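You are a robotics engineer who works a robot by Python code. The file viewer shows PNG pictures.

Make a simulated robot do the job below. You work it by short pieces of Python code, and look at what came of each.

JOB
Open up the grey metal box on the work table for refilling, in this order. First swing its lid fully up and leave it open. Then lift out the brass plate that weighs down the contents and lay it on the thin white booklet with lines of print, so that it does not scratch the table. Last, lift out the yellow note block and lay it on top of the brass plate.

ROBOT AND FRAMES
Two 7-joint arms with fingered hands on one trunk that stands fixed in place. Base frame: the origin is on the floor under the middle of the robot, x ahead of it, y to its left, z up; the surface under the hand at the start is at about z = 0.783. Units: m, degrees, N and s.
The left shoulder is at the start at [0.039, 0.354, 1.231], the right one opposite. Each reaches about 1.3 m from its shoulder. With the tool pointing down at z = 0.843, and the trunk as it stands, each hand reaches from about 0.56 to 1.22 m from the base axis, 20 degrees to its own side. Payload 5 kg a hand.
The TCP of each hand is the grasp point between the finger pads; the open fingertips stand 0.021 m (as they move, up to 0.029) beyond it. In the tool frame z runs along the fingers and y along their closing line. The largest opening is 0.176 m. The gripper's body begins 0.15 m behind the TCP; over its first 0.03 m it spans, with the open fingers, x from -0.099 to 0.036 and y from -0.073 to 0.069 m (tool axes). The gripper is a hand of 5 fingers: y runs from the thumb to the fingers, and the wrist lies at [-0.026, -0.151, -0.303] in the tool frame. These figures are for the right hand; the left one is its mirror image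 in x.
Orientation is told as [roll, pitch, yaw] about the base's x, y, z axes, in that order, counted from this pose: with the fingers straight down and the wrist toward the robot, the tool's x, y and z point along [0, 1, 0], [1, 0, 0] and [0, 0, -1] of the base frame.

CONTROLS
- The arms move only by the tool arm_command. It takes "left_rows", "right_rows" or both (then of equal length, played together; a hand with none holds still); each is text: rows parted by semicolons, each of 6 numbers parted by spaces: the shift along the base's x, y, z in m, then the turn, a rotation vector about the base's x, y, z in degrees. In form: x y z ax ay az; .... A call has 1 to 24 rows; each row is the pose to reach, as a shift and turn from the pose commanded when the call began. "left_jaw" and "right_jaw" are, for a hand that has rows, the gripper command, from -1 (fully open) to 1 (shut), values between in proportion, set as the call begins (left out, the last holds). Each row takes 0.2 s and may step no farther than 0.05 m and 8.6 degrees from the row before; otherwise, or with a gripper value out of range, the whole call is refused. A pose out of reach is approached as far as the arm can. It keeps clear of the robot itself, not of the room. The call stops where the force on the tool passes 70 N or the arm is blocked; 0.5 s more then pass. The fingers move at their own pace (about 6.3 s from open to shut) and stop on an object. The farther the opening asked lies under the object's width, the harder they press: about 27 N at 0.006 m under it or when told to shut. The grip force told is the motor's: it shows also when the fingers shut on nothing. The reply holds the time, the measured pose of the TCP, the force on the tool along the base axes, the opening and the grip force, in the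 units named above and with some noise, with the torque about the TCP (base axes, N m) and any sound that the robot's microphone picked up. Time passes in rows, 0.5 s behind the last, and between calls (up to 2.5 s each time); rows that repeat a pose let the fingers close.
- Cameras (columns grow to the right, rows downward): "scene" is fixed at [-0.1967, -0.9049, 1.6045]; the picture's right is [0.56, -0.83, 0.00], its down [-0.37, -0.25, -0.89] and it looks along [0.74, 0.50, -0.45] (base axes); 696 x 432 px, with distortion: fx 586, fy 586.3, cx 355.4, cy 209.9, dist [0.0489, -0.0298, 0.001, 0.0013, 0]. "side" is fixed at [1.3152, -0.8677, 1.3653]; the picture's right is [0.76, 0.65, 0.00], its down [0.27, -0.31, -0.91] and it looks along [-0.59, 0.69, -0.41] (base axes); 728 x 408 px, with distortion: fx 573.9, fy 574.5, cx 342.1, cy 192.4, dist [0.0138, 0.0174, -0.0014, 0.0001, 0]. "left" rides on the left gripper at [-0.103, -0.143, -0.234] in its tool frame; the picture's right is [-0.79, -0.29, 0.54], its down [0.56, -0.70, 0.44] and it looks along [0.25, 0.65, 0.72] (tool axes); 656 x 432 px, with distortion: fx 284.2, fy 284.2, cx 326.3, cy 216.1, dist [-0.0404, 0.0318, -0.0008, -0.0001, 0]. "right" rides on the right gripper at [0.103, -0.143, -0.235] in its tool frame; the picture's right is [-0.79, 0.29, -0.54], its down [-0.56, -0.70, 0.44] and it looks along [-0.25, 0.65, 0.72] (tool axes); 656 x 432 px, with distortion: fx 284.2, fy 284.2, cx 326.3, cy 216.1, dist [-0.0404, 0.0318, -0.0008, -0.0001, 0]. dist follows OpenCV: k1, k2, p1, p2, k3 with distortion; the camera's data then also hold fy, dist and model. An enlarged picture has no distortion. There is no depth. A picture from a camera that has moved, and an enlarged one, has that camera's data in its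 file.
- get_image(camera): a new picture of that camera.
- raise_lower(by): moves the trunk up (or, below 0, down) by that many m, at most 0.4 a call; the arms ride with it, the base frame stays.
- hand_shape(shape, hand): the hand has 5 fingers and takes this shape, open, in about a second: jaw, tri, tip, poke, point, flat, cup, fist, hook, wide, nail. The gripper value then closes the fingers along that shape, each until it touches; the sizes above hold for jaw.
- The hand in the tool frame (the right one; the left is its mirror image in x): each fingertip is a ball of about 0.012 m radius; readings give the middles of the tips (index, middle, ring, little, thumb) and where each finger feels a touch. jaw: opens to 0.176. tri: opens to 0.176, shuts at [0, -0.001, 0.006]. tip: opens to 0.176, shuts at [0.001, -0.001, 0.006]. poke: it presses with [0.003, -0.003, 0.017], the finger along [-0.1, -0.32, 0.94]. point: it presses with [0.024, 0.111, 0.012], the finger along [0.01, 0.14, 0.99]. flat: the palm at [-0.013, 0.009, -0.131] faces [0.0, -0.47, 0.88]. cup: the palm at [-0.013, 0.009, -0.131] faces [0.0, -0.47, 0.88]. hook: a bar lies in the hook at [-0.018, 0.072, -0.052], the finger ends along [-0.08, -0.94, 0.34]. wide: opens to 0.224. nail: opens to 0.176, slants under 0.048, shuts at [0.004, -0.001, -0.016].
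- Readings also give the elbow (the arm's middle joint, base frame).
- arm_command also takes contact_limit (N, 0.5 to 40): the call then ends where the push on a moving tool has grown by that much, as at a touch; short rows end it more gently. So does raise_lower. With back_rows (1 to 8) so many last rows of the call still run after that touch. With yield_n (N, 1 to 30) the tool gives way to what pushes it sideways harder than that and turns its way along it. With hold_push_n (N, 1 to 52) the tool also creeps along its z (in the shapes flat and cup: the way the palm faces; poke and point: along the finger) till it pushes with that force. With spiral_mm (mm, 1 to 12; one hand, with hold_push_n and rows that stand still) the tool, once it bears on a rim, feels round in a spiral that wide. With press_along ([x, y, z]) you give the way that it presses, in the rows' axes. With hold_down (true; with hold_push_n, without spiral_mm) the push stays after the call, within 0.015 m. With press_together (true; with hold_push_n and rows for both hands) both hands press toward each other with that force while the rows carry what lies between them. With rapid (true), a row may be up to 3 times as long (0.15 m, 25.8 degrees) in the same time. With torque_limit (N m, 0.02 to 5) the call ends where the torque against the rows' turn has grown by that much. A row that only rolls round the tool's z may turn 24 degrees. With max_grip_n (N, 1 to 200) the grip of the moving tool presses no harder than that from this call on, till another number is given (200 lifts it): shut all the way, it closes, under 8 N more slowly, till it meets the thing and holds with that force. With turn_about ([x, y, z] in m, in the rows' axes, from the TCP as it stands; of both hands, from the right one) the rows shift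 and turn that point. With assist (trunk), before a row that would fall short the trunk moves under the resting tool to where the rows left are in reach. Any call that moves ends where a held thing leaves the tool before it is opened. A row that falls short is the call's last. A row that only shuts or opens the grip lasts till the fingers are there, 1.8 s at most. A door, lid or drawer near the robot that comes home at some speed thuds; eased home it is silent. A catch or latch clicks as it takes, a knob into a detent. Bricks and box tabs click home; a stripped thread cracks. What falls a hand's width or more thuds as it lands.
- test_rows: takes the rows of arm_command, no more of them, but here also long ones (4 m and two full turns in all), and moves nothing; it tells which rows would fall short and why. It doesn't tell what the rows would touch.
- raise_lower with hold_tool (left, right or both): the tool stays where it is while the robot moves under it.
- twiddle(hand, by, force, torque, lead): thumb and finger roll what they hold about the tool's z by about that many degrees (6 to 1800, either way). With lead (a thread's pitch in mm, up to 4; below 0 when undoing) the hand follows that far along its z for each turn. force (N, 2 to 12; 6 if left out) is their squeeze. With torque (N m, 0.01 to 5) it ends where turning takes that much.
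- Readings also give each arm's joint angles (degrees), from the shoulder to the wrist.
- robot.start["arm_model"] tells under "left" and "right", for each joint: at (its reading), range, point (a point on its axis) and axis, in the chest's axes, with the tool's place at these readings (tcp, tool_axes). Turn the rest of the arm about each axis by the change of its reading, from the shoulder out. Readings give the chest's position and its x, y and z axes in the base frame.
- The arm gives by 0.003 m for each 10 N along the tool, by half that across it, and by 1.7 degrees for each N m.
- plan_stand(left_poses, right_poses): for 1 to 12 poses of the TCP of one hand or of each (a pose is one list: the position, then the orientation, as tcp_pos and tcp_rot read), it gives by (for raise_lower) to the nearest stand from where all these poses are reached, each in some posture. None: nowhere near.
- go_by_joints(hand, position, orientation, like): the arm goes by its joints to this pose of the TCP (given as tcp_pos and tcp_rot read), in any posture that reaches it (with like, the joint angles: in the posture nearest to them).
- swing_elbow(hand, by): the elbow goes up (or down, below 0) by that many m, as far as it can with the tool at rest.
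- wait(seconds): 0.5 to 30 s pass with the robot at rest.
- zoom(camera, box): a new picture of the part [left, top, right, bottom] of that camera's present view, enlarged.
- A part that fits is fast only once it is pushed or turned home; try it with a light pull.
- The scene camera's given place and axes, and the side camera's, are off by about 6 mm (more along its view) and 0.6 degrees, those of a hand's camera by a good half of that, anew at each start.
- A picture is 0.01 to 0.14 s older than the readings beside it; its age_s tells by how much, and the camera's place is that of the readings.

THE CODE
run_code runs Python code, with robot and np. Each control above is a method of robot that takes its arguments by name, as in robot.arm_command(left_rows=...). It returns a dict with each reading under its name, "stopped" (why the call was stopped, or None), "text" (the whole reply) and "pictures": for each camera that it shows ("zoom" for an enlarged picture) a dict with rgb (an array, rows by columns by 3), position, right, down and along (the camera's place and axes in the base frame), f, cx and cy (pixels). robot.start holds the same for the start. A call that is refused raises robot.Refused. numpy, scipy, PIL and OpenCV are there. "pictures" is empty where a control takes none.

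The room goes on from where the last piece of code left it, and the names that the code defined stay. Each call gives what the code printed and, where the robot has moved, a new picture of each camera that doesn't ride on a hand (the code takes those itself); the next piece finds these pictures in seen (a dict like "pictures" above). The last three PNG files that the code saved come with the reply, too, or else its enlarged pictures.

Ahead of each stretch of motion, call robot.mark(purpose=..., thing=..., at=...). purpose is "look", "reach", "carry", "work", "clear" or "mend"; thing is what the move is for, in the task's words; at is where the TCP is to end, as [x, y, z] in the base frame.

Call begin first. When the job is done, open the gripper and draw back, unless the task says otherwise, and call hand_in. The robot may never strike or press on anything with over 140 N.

Request:
begin()

```text
The code runs in /workdir/runs/start0.
time: 0.0
left_tcp_pos: [0.8418, 0.0242, 1.1536]
left_tcp_rot: [0.0, 0.0, 0.1]
left_ft_force: [0.3, -0.2, 0.3]
left_ft_torque: [-0.03, -0.02, 0.02]
left_finger_gap: 0.1758
left_finger_force: 0.0
left_shape: jaw
left_fingertips: [[-0.011, 0.1004, 0.0059], [0.0189, 0.1003, 0.0074], [0.0483, 0.1008, -0.0001], [0.0753, 0.0978, -0.0316], [-0.0004, -0.101, 0.0041]]
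left_joint angles: [79.6, 0.7, -38.7, 88.6, 25.7, -116.8, 44.4]
left_elbow: [0.528, 0.3384, 1.1355]
right_tcp_pos: [0.6103, -0.6838, 1.2103]
right_tcp_rot: [-0.2, -0.1, 0.1]
right_ft_force: [0.2, 0.4, -0.1]
right_ft_torque: [-0.03, 0.01, 0.0]
right_finger_gap: 0.1757
right_finger_force: 0.2
right_shape: jaw
right_fingertips: [[0.0111, 0.0999, 0.0062], [-0.0189, 0.1001, 0.007], [-0.0483, 0.1006, 0.0004], [-0.0749, 0.0969, -0.0317], [0.0, -0.1006, 0.0036]]
right_joint angles: [23.8, 97.2, 11.2, 110.8, 93.8, -80.7, 22.1]
right_elbow: [0.0513, -0.8461, 1.308]
trunk travel left (down, up): [-0.39, 0.411]
chest position: [0.0368, -0.001, 1.2325]
chest axes: [[0.996, 0.0004, -0.0896], [-0.0004, 1.0, 0.0], [0.0896, 0.0, 0.996]]
at 0 s; pictures: scene, side
```

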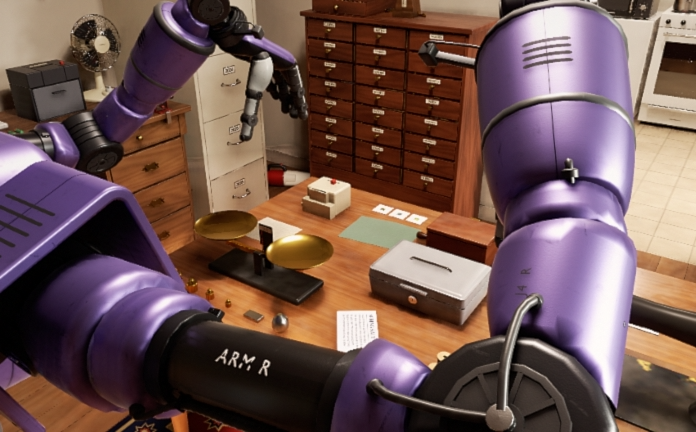

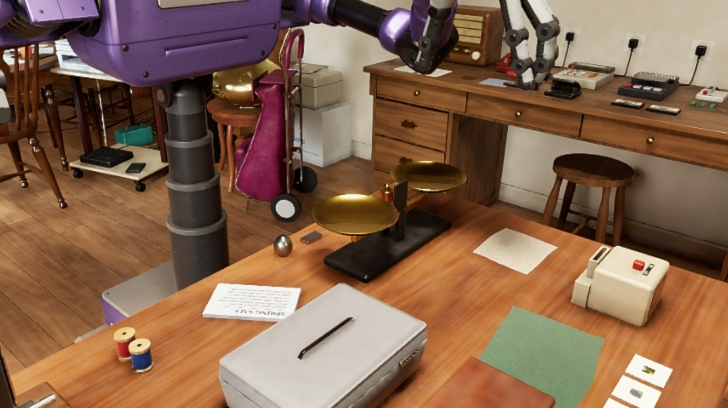

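```python
from PIL import Image
import json
print(robot.start.keys())
print(robot.start['arm_model'])
def save(p,name,s=1):
    im=Image.fromarray(np.asarray(p['rgb']).astype('uint8'))
    if s!=1: im=im.resize((int(im.width*s),int(im.height*s)),Image.LANCZOS)
    im.save(name)
z1=robot.zoom(camera='scene',box=[350,220,510,340])['pictures']['zoom']
z2=robot.zoom(camera='side',box=[190,260,450,408])['pictures']['zoom']
print({k:v for k,v in z1.items() if k!='rgb'},z1['rgb'].shape)
save(z1,'z1.png');save(z2,'z2.png')
```

```text
dict_keys(['stopped', 'text', 'time', 'left_tcp_pos', 'left_tcp_rot', 'left_ft_force', 'left_ft_torque', 'left_finger_gap', 'left_finger_force', 'left_shape', 'left_fingertips', 'left_joint angles', 'left_elbow', 'right_tcp_pos', 'right_tcp_rot', 'right_ft_force', 'right_ft_torque', 'right_finger_gap', 'right_finger_force', 'right_shape', 'right_fingertips', 'right_joint angles', 'right_elbow', 'trunk travel left (down, up)', 'chest position', 'chest axes', 'pictures', 'arm_model'])
{'left': {'at': [79.64, 0.66, -38.65, 88.59, 25.7, -116.81, 44.38], 'range': [[-66.0, 170.0], [-23.0, 147.0], [-147.0, 147.0], [2.0, 144.0], [-164.0, 164.0], [-115.0, 115.0], [-172.0, 172.0]], 'point': [[0.0023, 0.2684, -0.0007], [0.0023, 0.3542, -0.0007], [0.15, 0.3559, -0.0255], [0.4996, 0.337, -0.0551], [0.5594, 0.2459, 0.0509], [0.6097, 0.0504, 0.2905], [0.6472, 0.0504, 0.2502]], 'axis': [[0.0, -1.0, 0.0], [0.1656, 0.0, 0.9862], [-0.9861, -0.0115, 0.1656], [-0.0946, -0.7809, -0.6174], [-0.1607, 0.624, -0.7647], [-0.5113, -0.7153, -0.4763], [-0.6811, -0.0008, 0.7322]], 'slides': [False, False, False, False, False, False, False], 'tcp': [0.7909, 0.0244, 0.0051], 'tool_axes': [[-0.0012, 1.0, 0.0], [0.9947, 0.0012, 0.1033], [0.1033, 0.0001, -0.9947]]}, 'right': {'at':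 [23.75, 97.17, 11.2, 110.77, 93.79, -80.73, 22.06], 'range': [[-66.0, 170.0], [-23.0, 147.0], [-147.0, 147.0], [2.0, 144.0], [-164.0, 164.0], [-115.0, 115.0], [-172.0, 172.0]], 'point': [[0.0023, -0.2683, -0.0006], [0.0023, -0.3541, -0.0006], [-0.0055, -0.5027, 0.0164], [0.0062, -0.8485, 0.0775], [0.1296, -0.827, 0.1635], [0.3733, -0.7097, 0.3217], [0.4108, -0.7097, 0.2815]], 'axis': [[0.0, -1.0, 0.0], [-0.9094, 0.0, -0.4159], [-0.0519, -0.9922, 0.1136], [-0.5814, 0.1225, 0.8043], [0.7776, 0.3745, 0.5051], [0.2773, -0.9252, 0.2592], [0.6822, -0.0004, -0.7312]], 'slides': [False, False, False, False, False, False, False], 'tcp': [0.5548, -0.6838, 0.0365], 'tool_axes': [[-0.0029, 1.0, -0.0032], [0.9945, 0.0032, 0.1048], [0.1048, -0.0029, -0.9945]]}}
{'position': array([-0.1967, -0.9049,  1.6045]), 'right': array([ 0.5585, -0.8295,  0.    ]), 'down': array([-0.3721, -0.2505, -0.8937]), 'along': array([ 0.7414,  0.4991, -0.4486]), 'f': 2126.8, 'cx': 78.3, 'cy': -36.5, 'age_s': 0.017} (434, 696, 3)
at 0 s; pictures: z1.png, z2.png
```

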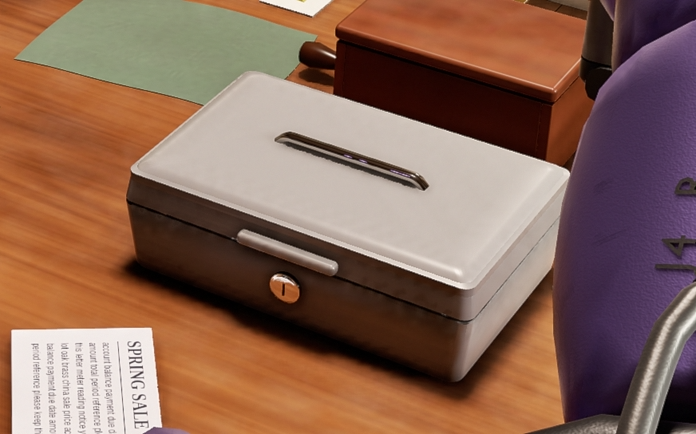

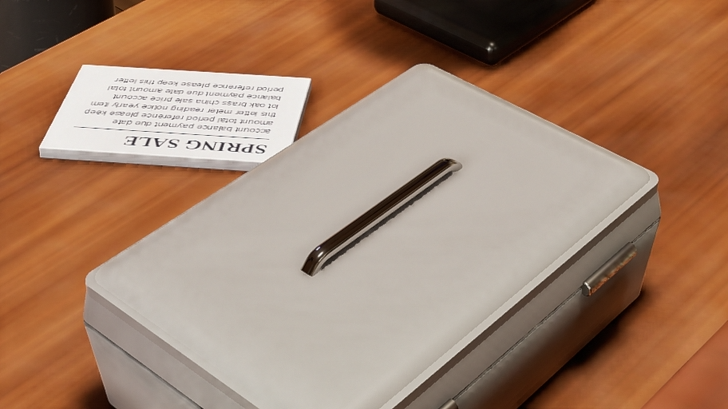

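```python
L0=robot.get_image(camera='left')['pictures']['left']
R0=robot.get_image(camera='right')['pictures']['right']
save(L0,'l.png',1.5);save(R0,'r.png',1.5)
print({k:v for k,v in L0.items() if k!='rgb'})
print({k:v for k,v in R0.items() if k!='rgb'})
```

```text
{'position': array([ 0.6984, -0.0765,  1.388 ]), 'right': array([-0.2861, -0.7907, -0.5412]), 'down': array([-0.7036,  0.5568, -0.4416]), 'along': array([ 0.6505,  0.2544, -0.7156]), 'f': 284.2, 'cx': 326.3, 'cy': 216.1, 'fy': 284.2, 'dist': array([-0.0404,  0.0318, -0.0008, -0.0001,  0.    ]), 'model': 'radial', 'age_s': 0.027}
{'position': array([ 0.4668, -0.5805,  1.442 ]), 'right': array([ 0.2895, -0.789 ,  0.542 ]), 'down': array([-0.7007, -0.5604, -0.4415]), 'along': array([ 0.6521, -0.252 , -0.715 ]), 'f': 284.2, 'cx': 326.3, 'cy': 216.1, 'fy': 284.2, 'dist': array([-0.0404,  0.0318, -0.0008, -0.0001,  0.    ]), 'model': 'radial', 'age_s': 0.044}
at 0 s; pictures: l.png, r.png
```

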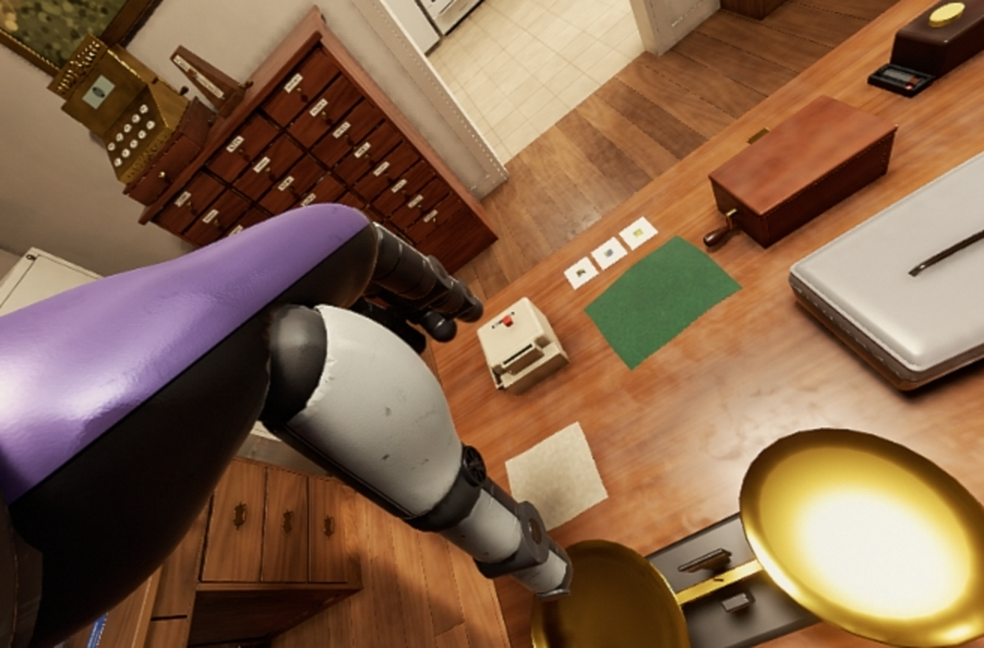

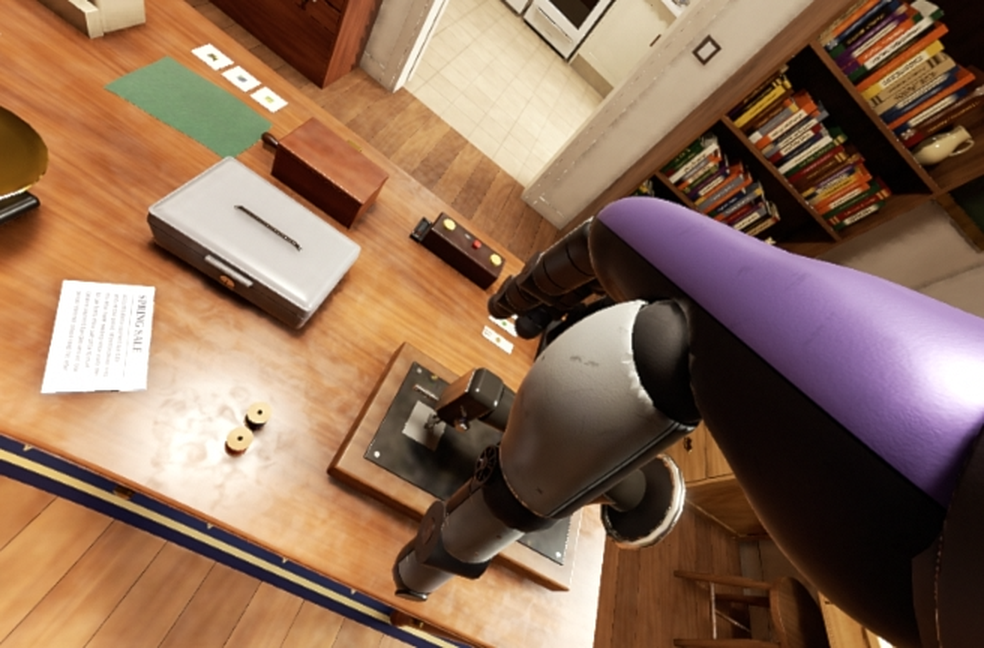

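```python
import cv2
from scipy.spatial.transform import Rotation as Rot
np.set_printoptions(precision=4,suppress=True,linewidth=150)
def ray(p,u,v):
    fx=p['f'];fy=p.get('fy',fx)
    if 'dist' in p:
        K=np.array([[fx,0,p['cx']],[0,fy,p['cy']],[0,0,1]])
        x,y=cv2.undistortPoints(np.array([[[u,v]]],float),K,np.array(p['dist'],float))[0,0]
    else: x,y=(u-p['cx'])/fx,(v-p['cy'])/fy
    d=x*np.array(p['right'])+y*np.array(p['down'])+np.array(p['along'])
    return np.array(p['position']),d/np.linalg.norm(d)
def onz(p,u,v,z):
    o,d=ray(p,u,v); return o+d*(z-o[2])/d[2]
def tri(*obs):
    A=np.zeros((3,3));b=np.zeros(3);rs=[]
    for p,u,v in obs:
        o,d=ray(p,u,v);M=np.eye(3)-np.outer(d,d);A+=M;b+=M@o;rs.append((o,M))
    X=np.linalg.solve(A,b)
    return X,np.array([np.linalg.norm(M@(X-o)) for o,M in rs])
def proj(p,X):
    X=np.atleast_2d(X)-np.array(p['position'])
    c=np.stack([X@np.array(p['right']),X@np.array(p['down']),X@np.array(p['along'])],1)
    fx=p['f'];fy=p.get('fy',fx)
    K=np.array([[fx,0,p['cx']],[0,fy,p['cy']],[0,0,1]])
    return cv2.projectPoints(c,np.zeros(3),np.zeros(3),K,np.array(p.get('dist',np.zeros(5)),float))[0][:,0]
def zoom(cam,box,name=None,s=1):
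    p=robot.zoom(camera=cam,box=[int(b) for b in box])['pictures']['zoom']
    if name: save(p,name,s)
    return p
z3=zoom('right',[85,95,255,225],'z3.png',1.5)
z4=zoom('left',[510,90,656,270],'z4.png',1.5)
z5=zoom('right',[10,170,130,275],'z5.png',1.5)
```

```text
at 0 s; pictures: z3.png, z4.png, z5.png
```

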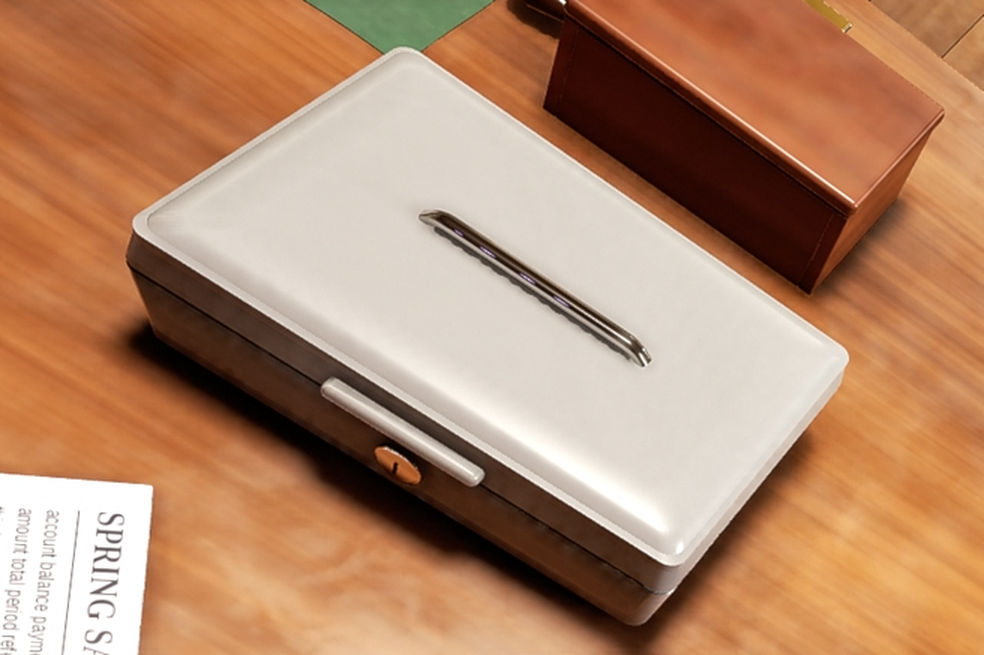

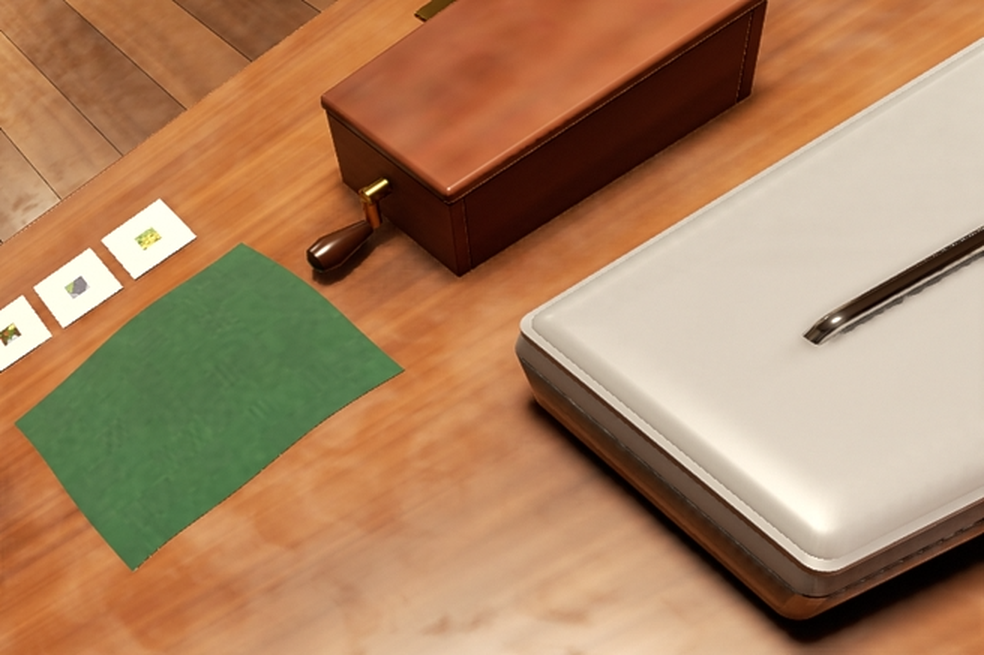

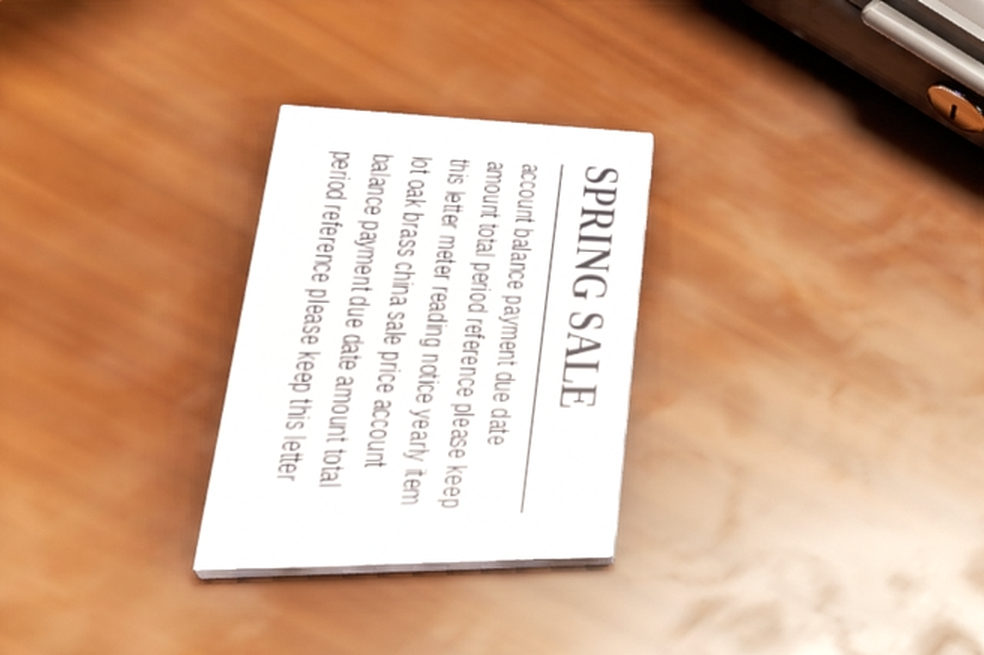

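```python
def o(p,u,v,s=1): return (p,(u+.5)/s-.5,(v+.5)/s-.5)
pts={
'FL':[o(z1,130,168),o(z2,423,63),o(z3,131,223,1.5),o(z4,825,573,1.5)],
'FR':[o(z1,468,290),o(z2,85,280),o(z3,672,568,1.5)],
'BL':[o(z1,250,70),o(z2,660,180),o(z3,403,45,1.5),o(z4,519,324,1.5)],
'BR':[o(z1,572,168),o(z3,851,355,1.5)],
'hL':[o(z1,277,140),o(z2,458,166),o(z3,421,217,1.5),o(z4,812,343,1.5)],
'hR':[o(z1,426,188),o(z2,307,274),o(z3,646,364,1.5)],
'b1':[o(z1,12,330),o(z2,311,78),o(z5,281,104,1.5)],
'b2':[o(z1,152,328),o(z5,653,133,1.5)],
'b3':[o(z2,39,148),o(z5,613,557,1.5)],
'b4':[o(z2,82,65),o(z5,194,569,1.5)],
'tabL':[o(z1,238,236),o(z3,323,386,1.5)],
'tabR':[o(z1,336,269),o(z3,480,479,1.5)],
'lock':[o(z1,284,289),o(z3,396,468,1.5)],
'botFR':[o(z1,455,382),o(z3,637,626,1.5)],
'seamFR':[o(z1,465,321),o(z3,660,593,1.5)],
'seamFL':[o(z1,126,201),o(z3,126,260,1.5),o(z4,815,597,1.5)],
'mb':[o(z1,335,29),o(z4,449,195,1.5)],
'mb2':[o(z1,556,93),o(z3,853,208,1.5)],
}
for k,v in pts.items(): print(k,*tri(*v))
```

```text
FL [ 0.8098 -0.2738  0.856 ] [0.005  0.0068 0.0021 0.0034]
FR [ 0.8074 -0.517   0.8564] [0.0059 0.0072 0.0032]
BL [ 0.9708 -0.2723  0.854 ] [0.005  0.0072 0.0018 0.0034]
BR [ 0.9651 -0.5149  0.8629] [0.0029 0.0029]
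hL [ 0.8896 -0.3393  0.8597] [0.0049 0.0064 0.0014 0.0034]
hR [ 0.8879 -0.4502  0.8616] [0.0059 0.0065 0.003 ]
b1 [ 0.697  -0.2574  0.7881] [0.0045 0.0051 0.0031]
b2 [ 0.7526 -0.326   0.7854] [0.0028 0.0028]
b3 [ 0.6288 -0.4209  0.7898] [0.0039 0.0039]
b4 [ 0.5773 -0.3485  0.7905] [0.0038 0.0038]
tabL [ 0.8043 -0.3575  0.839 ] [0.0029 0.0029]
tabR [ 0.8052 -0.4274  0.8406] [0.003 0.003]
lock [ 0.8038 -0.3928  0.8124] [0.0031 0.0031]
botFR [ 0.8148 -0.5095  0.7831] [0.0037 0.0037]
seamFR [ 0.8072 -0.5141  0.8358] [0.003 0.003]
seamFL [ 0.8101 -0.2702  0.8316] [0.0041 0.002  0.0024]
mb [ 1.0532 -0.2945  0.8618] [0.0037 0.0037]
mb2 [ 1.0541 -0.4668  0.861 ] [0.0029 0.0029]
at 0 s; pictures: none, as the robot has not moved
```

```python
z6=zoom('right',[110,150,200,215],'z6.png',1.5)
z7=zoom('scene',[365,258,465,328],'z7.png',1.5)
z8=zoom('side',[335,310,445,400],'z8.png',1.5)
```

```text
at 0 s; pictures: z6.png, z7.png, z8.png
```

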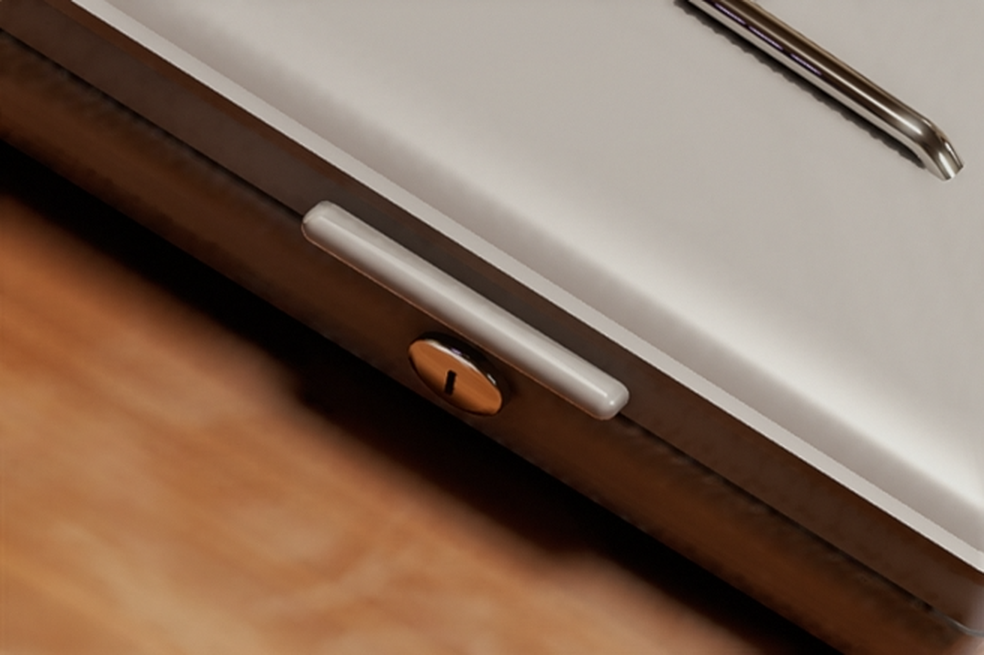

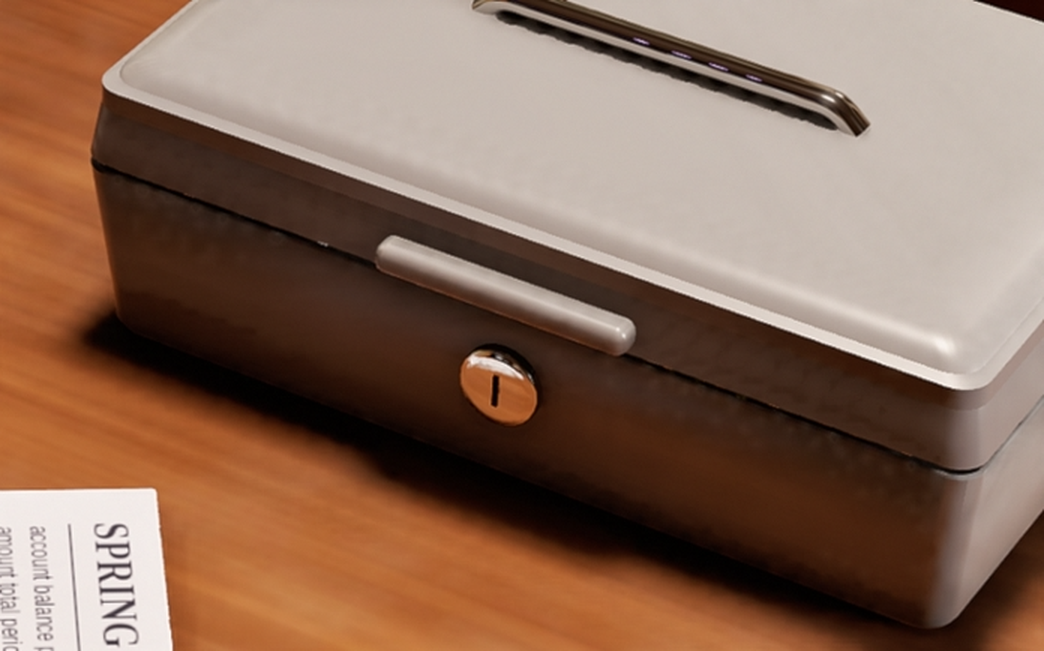

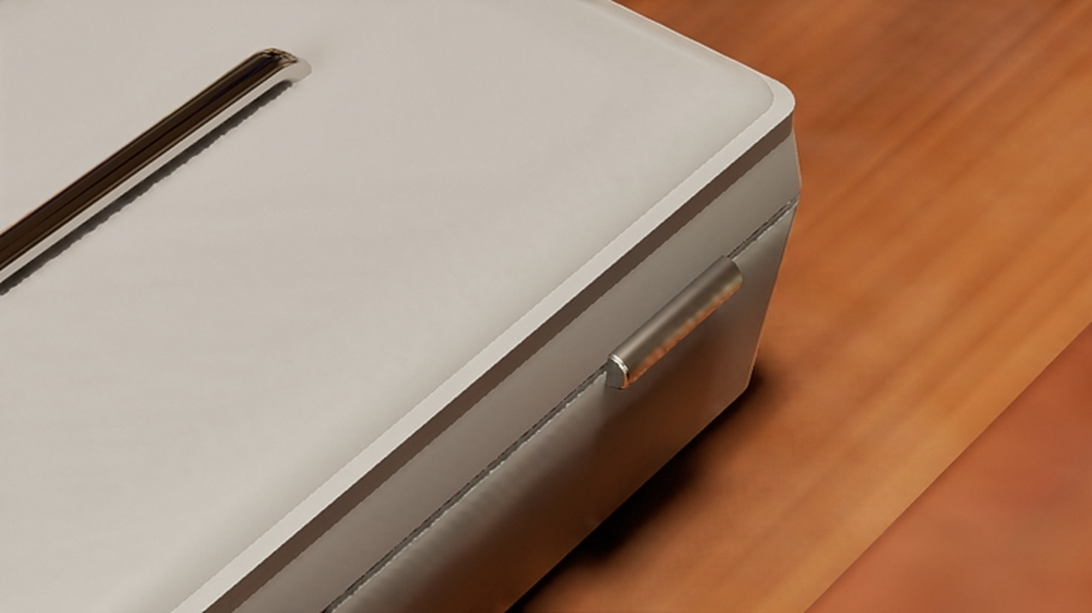

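```python
za=zoom('scene',[325,190,445,260],'za.png',1.5)
zb=zoom('side',[470,290,690,408],'zb.png',1.5)
zc=zoom('right',[60,15,210,115],'zc.png',1.5)
```

```text
at 0 s; pictures: za.png, zb.png, zc.png
```

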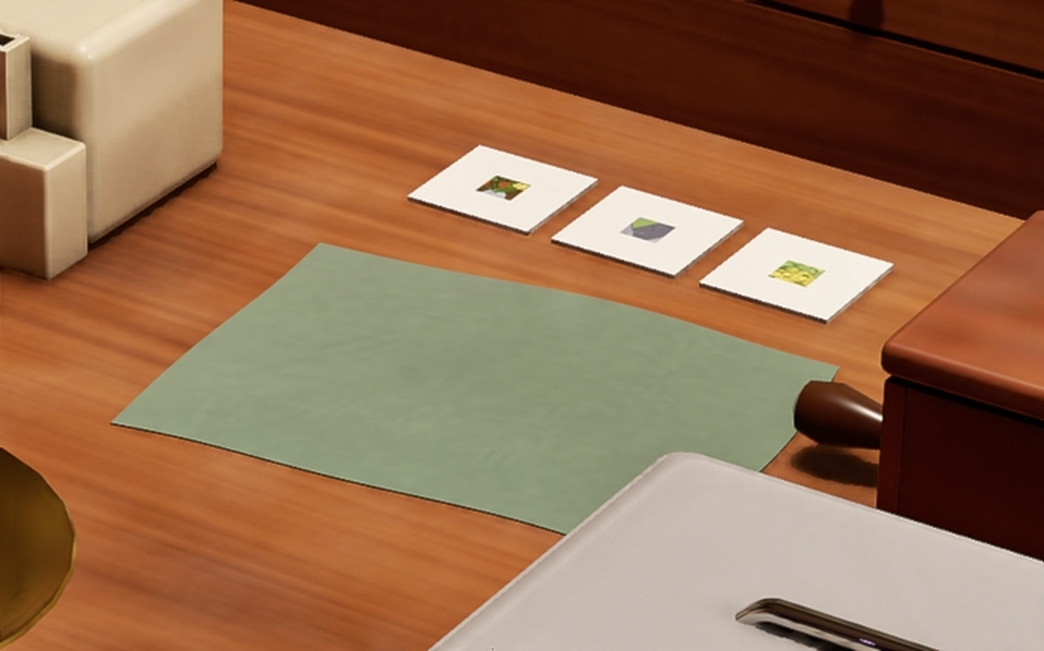

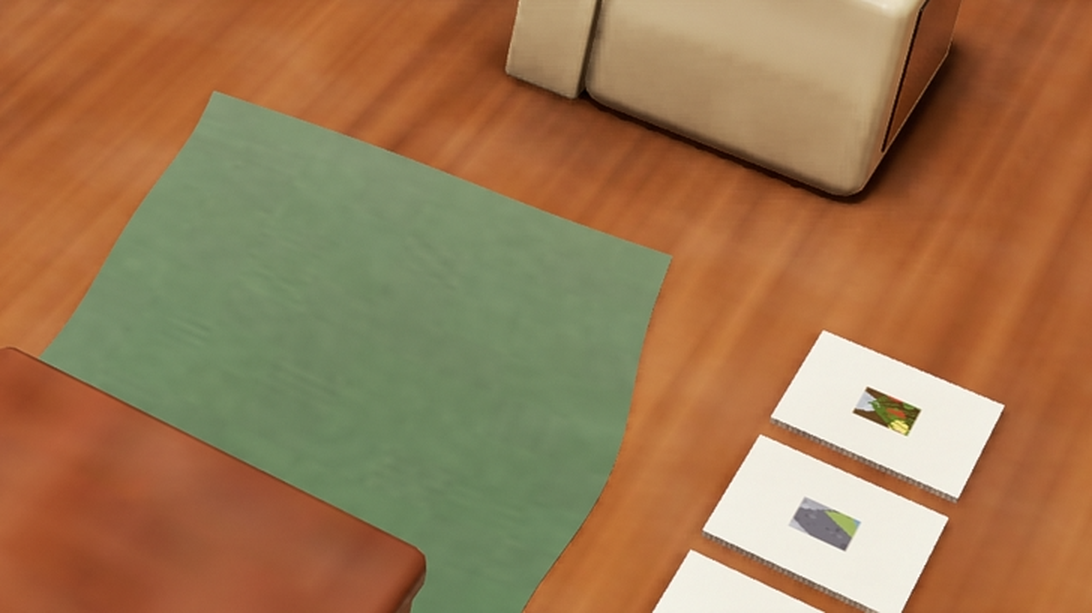

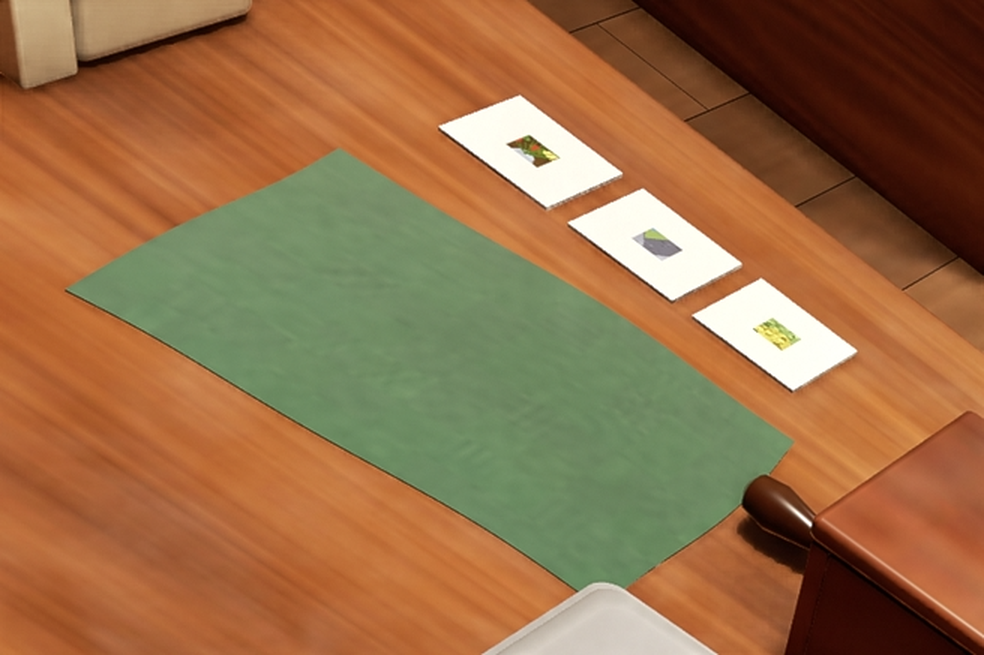

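```python
zd=zoom('side',[190,265,315,335],'zd.png',1.5)
ze=zoom('side',[70,315,195,385],'ze.png',1.5)
zf=zoom('right',[120,220,300,340],'zf.png',1.5)
```

```text
at 0 s; pictures: zd.png, ze.png, zf.png
```

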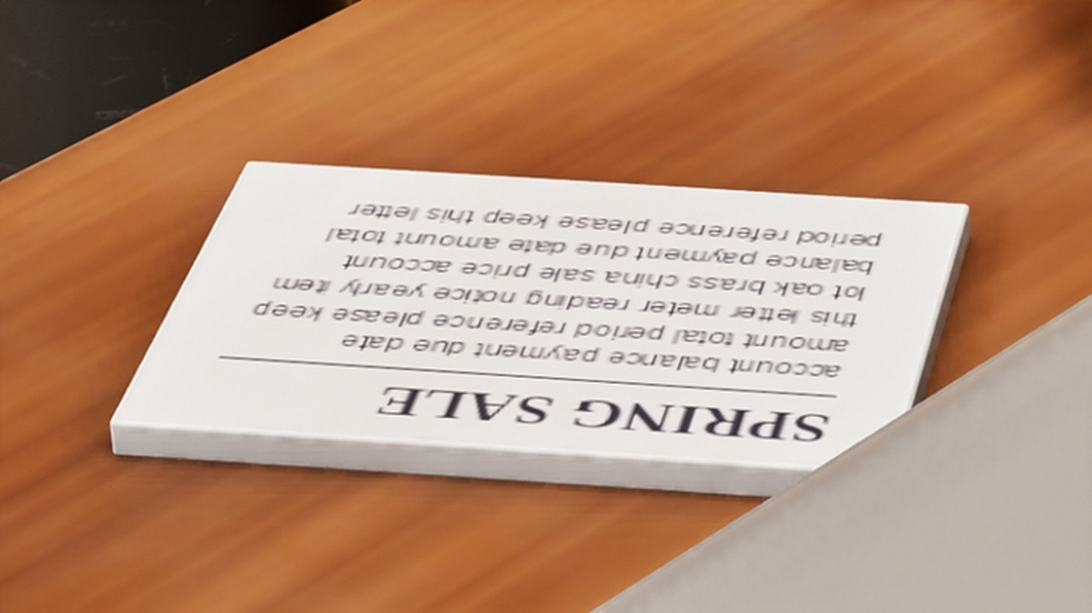

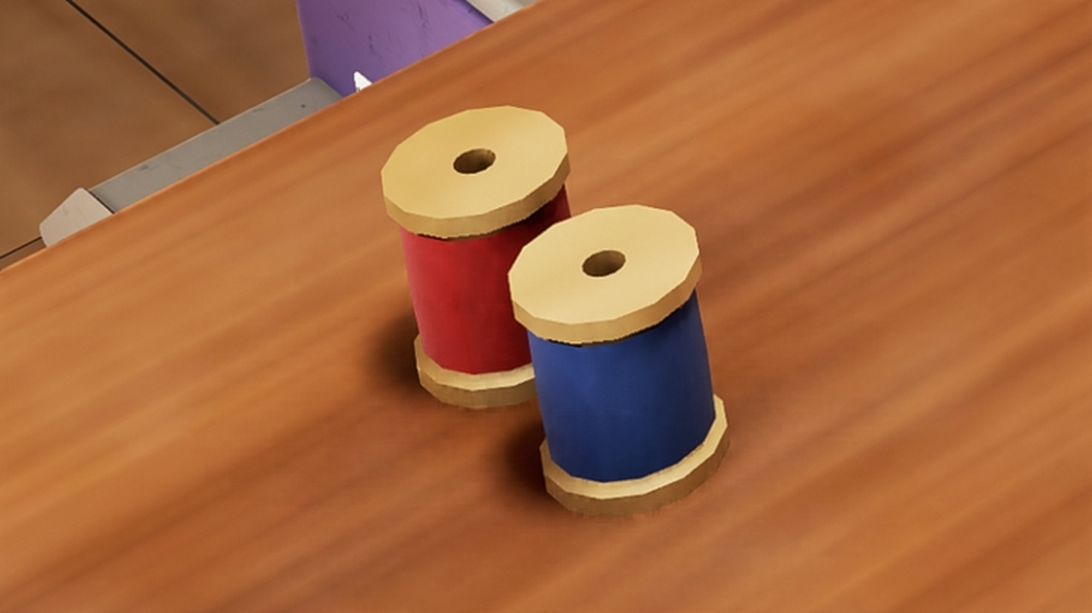

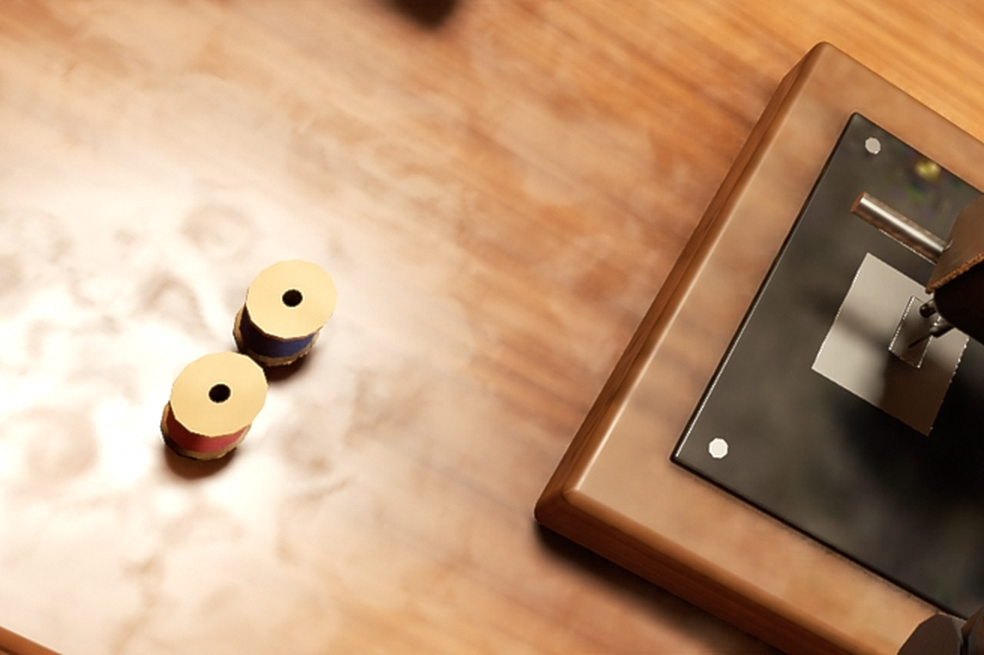

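```python
from scipy.optimize import least_squares
for p in (z1,z7,za): p['cam']='scene'
for p in (z2,z8,zb,zd,ze): p['cam']='side'
for p in (z3,z5,z6,zc,zf,R0): p['cam']='right'
for p in (z4,L0): p['cam']='left'
def zoom(cam,box,name=None,s=1.5):
    p=robot.zoom(camera=cam,box=[int(b) for b in box])['pictures']['zoom'];p['cam']=cam
    if name: save(p,name,s)
    return p
def img(cam,name=None,s=1.5):
    p=robot.get_image(camera=cam)['pictures'][cam];p['cam']=cam
    if name: save(p,name,s)
    return p
q=lambda p,u,v:o(p,u,v,1.5)
LM={
'c1':[q(za,111,423),q(zb,214,91),q(zc,66,290),q(z4,134,570)],
'c2':[q(za,320,243),q(zb,671,256),q(zc,340,149),q(z4,16,424)],
'c3':[q(za,839,367),q(zc,794,442),q(z4,242,242)],
's1':[q(za,408,197),q(zb,823,331),q(zc,439,128)],
's2':[q(za,479,145),q(zb,1004,405),q(zc,520,95)],
's3':[q(za,743,220),q(zb,896,612),q(zc,742,265),q(z4,89,247)][::2]+[q(z4,89,247)],
's4':[q(za,552,239),q(zb,760,435),q(zc,569,223),q(z4,63,328)],
's5':[q(za,892,264),q(zc,857,351),q(z4,160,198)],
's6':[q(za,699,283),q(zb,691,550),q(zc,692,315),q(z4,134,279)],
'b1':[o(z1,12,330),q(zd,968,205),q(z5,281,104)],
'b2':[q(z7,156,489),q(z5,653,133)],
'b3':[q(zd,111,421),q(z5,613,557)],
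'b4':[q(zd,247,161),q(z5,194,569)],
'sp1':[q(ze,474,161),q(zf,219,393)],
'sp2':[q(ze,603,263),q(zf,292,297)],
'hL':[o(z1,277,140),q(z8,305,70),q(z3,421,217),q(z4,812,343)],
'hR':[q(z7,863,131),o(z2,307,274),q(z6,954,173)],
'lock':[q(z7,495,390),q(z6,450,383)],
}
CAMS=['scene','side','right','left']
COR={c:np.zeros(6) for c in CAMS}
def corr(p,c=None):
    c=COR[p['cam']] if c is None else c
    A=np.array([p['right'],p['down'],p['along']]).T
    B=A@Rot.from_rotvec(c[3:]).as_matrix()
    r=dict(p);r['position']=np.array(p['position'])+A@c[:3];r['right'],r['down'],r['along']=B.T
    return r
def BA(LM,zpri,fixed={}):
    keys=list(LM)
    x0=np.concatenate([np.zeros(24)]+[(fixed[k] if k in fixed else tri(*LM[k])[0]) for k in keys])
    def res(x):
        r=[]
        for i,c in enumerate(CAMS):
            s=1 if i<2 else .55
            r+=list(x[6*i:6*i+3]/(s*np.array([.004,.004,.007])))+list(x[6*i+3:6*i+6]/(s*np.radians(.4)))
        for j,k in enumerate(keys):
            X=x[24+3*j:27+3*j]
            for p,u,v in LM[k]:
                i=CAMS.index(p['cam']);oo,d=ray(corr(p,x[6*i:6*i+6]),u,v)
                r+=list(np.cross(d,X-oo)/.0006)
            if k in zpri: r.append((X[2]-zpri[k])/.0015)
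            if k in fixed: r+=list((X-fixed[k])/.001)
        return np.array(r)
    s=least_squares(res,x0,x_scale=1e-3)
    for i,c in enumerate(CAMS): COR[c]=s.x[6*i:6*i+6];print(c,COR[c][:3],np.degrees(COR[c][3:]))
    print('cost',s.cost)
    for k in keys:
        if len(LM[k])>1: print(k,*T(*LM[k]))
def T(*obs): return tri(*[(corr(p),u,v) for p,u,v in obs])
def Z(ob,z): return onz(corr(ob[0]),ob[1],ob[2],z)
zpri={'c1':.784,'c2':.784,'c3':.784,'s1':.7855,'s5':.7855,'b1':.79,'b3':.79,'b4':.79}
BA(LM,zpri)
print()
for k,v in pts.items(): print(k,*T(*v))
```

```text
scene [-0.0014  0.0023 -0.0021] [0.1652 0.3351 0.0075]
side [ 0.0017 -0.0022  0.0102] [ 0.0309  0.1398 -0.5619]
right [ 0.0012 -0.0011  0.0004] [-0.053  -0.0493  0.0327]
left [ 0.0005 -0.0007 -0.0024] [-0.0357  0.1148 -0.0358]
cost 11.630715593458413
c1 [ 1.0014 -0.0475  0.7839] [0.0003 0.0002 0.0004 0.0008]
c2 [ 1.1483 -0.034   0.784 ] [0.0003 0.0005 0.0001 0.0008]
c3 [ 1.1697 -0.2288  0.7839] [0.0001 0.0001 0.    ]
s1 [ 1.1956 -0.0407  0.7848] [0.0001 0.0001 0.0001]
s2 [ 1.2456 -0.0402  0.7853] [0.0001 0.0001 0.0001]
s3 [ 1.246  -0.1501  0.7851] [0.0002 0.0005 0.0003]
s4 [ 1.1959 -0.1005  0.7849] [0.0003 0.0003 0.0004 0.0004]
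s5 [ 1.2451 -0.2101  0.7856] [0.0004 0.0003 0.0002]
s6 [ 1.196  -0.16    0.7847] [0.0003 0.0004 0.0004 0.0003]
b1 [ 0.7008 -0.2575  0.7899] [0.0001 0.     0.0001]
b2 [ 0.7528 -0.33    0.7896] [0.0001 0.0001]
b3 [ 0.6314 -0.4167  0.7902] [0.0004 0.0004]
b4 [ 0.5799 -0.3442  0.79  ] [0. 0.]
sp1 [ 0.6238 -0.5464  0.8222] [0.0002 0.0002]
sp2 [ 0.6637 -0.5464  0.8225] [0.0004 0.0004]
hL [ 0.891  -0.3405  0.8628] [0.0008 0.0004 0.0005 0.0004]
hR [ 0.8912 -0.4508  0.8641] [0.0002 0.0001 0.0002]
lock [ 0.804  -0.3964  0.8154] [0.0001 0.0001]

FL [ 0.8112 -0.2753  0.8591] [0.0008 0.0009 0.0004 0.001 ]
FR [ 0.8112 -0.5165  0.8576] [0.0003 0.0005 0.0003]
BL [ 0.9712 -0.2744  0.8581] [0.001  0.0011 0.0009 0.0006]
BR [ 0.9694 -0.5177  0.8622] [0.0005 0.0005]
hL [ 0.8906 -0.3407  0.8631] [0.0008 0.0001 0.0004 0.0004]
hR [ 0.8911 -0.4505  0.8641] [0.0004 0.0003 0.0001]
b1 [ 0.7008 -0.2575  0.79  ] [0.0002 0.0002 0.0001]
b2 [ 0.753  -0.3301  0.7894] [0.0001 0.0001]
b3 [ 0.6314 -0.4168  0.7895] [0.0001 0.0001]
b4 [ 0.5798 -0.3443  0.7898] [0.0002 0.0002]
tabL [ 0.8047 -0.3615  0.8424] [0. 0.]
tabR [ 0.8067 -0.4306  0.8425] [0. 0.]
lock [ 0.8048 -0.3963  0.8151] [0.0001 0.0001]
botFR [ 0.8173 -0.5122  0.7836] [0.0007 0.0007]
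seamFR [ 0.8098 -0.5168  0.8361] [0. 0.]
seamFL [ 0.8098 -0.2738  0.8348] [0.0002 0.0003 0.0001]
mb [ 1.0553 -0.2997  0.8624] [0.0004 0.0004]
mb2 [ 1.0586 -0.4698  0.8606] [0.0008 0.0008]
at 0 s; pictures: none, as the robot has not moved
```

```python
from PIL import ImageDraw
R_0=np.array([[0,1,0],[1,0,0],[0,0,-1.]]).T
def Rm(rpy): return Rot.from_euler('xyz',rpy,degrees=True).as_matrix()@R_0
def tips(r,h='right'): return np.array(r[h+'_tcp_pos'])+np.array(r[h+'_fingertips'])@Rm(r[h+'_tcp_rot']).T
def over(p,name,P=[],rad=None,lines=[],s=1.5):
    im=Image.fromarray(np.asarray(p['rgb']).astype('uint8'));im=im.resize((int(im.width*s),int(im.height*s)),Image.LANCZOS)
    d=ImageDraw.Draw(im);c=corr(p)
    for X in P:
        u,v=(proj(c,X)[0]+.5)*s-.5
        r=3 if rad is None else rad*c['f']*s/((X-c['position'])@c['along'])
        d.ellipse([u-r,v-r,u+r,v+r],outline=(0,255,0))
    for L in lines:
        d.line([tuple(a) for a in (proj(c,np.array(L))+.5)*s-.5],fill=(0,255,255))
    im.save(name)
h1=zoom('scene',[200,20,340,150]);h2=zoom('side',[400,0,580,100])
over(h1,'h1.png',tips(robot.start,'left'),.012);over(h2,'h2.png',tips(robot.start,'left'),.012)
h3=zoom('right',[240,270,380,410]);over(h3,'h3.png',tips(robot.start),.012)
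print('seam',Z(q(z7,640,360),.835),Z(q(z6,620,413),.835),Z(q(z7,375,262),.835),Z(q(z6,302,215),.835))
print('tab top back',Z(q(z7,392,236),.846),Z(q(z6,326,201),.846),Z(q(z7,630,318),.846),Z(q(z6,626,386),.846))
print('tab low front',Z(q(z7,500,314),.839),Z(q(z6,450,327),.839))
print('hinge',Z(q(z8,615,372),.835),Z(q(z8,730,272),.835))
```

```text
seam [ 0.8097 -0.4322  0.835 ] [ 0.809  -0.4302  0.835 ] [ 0.8106 -0.3575  0.835 ] [ 0.8088 -0.3579  0.835 ]
tab top back [ 0.8085 -0.3631  0.846 ] [ 0.8084 -0.3628  0.846 ] [ 0.8096 -0.4288  0.846 ] [ 0.8091 -0.4299  0.846 ]
tab low front [ 0.8027 -0.3971  0.839 ] [ 0.8026 -0.3952  0.839 ]
hinge [ 0.9754 -0.3451  0.835 ] [ 0.9755 -0.3052  0.835 ]
at 0 s; pictures: h1.png, h2.png, h3.png
```

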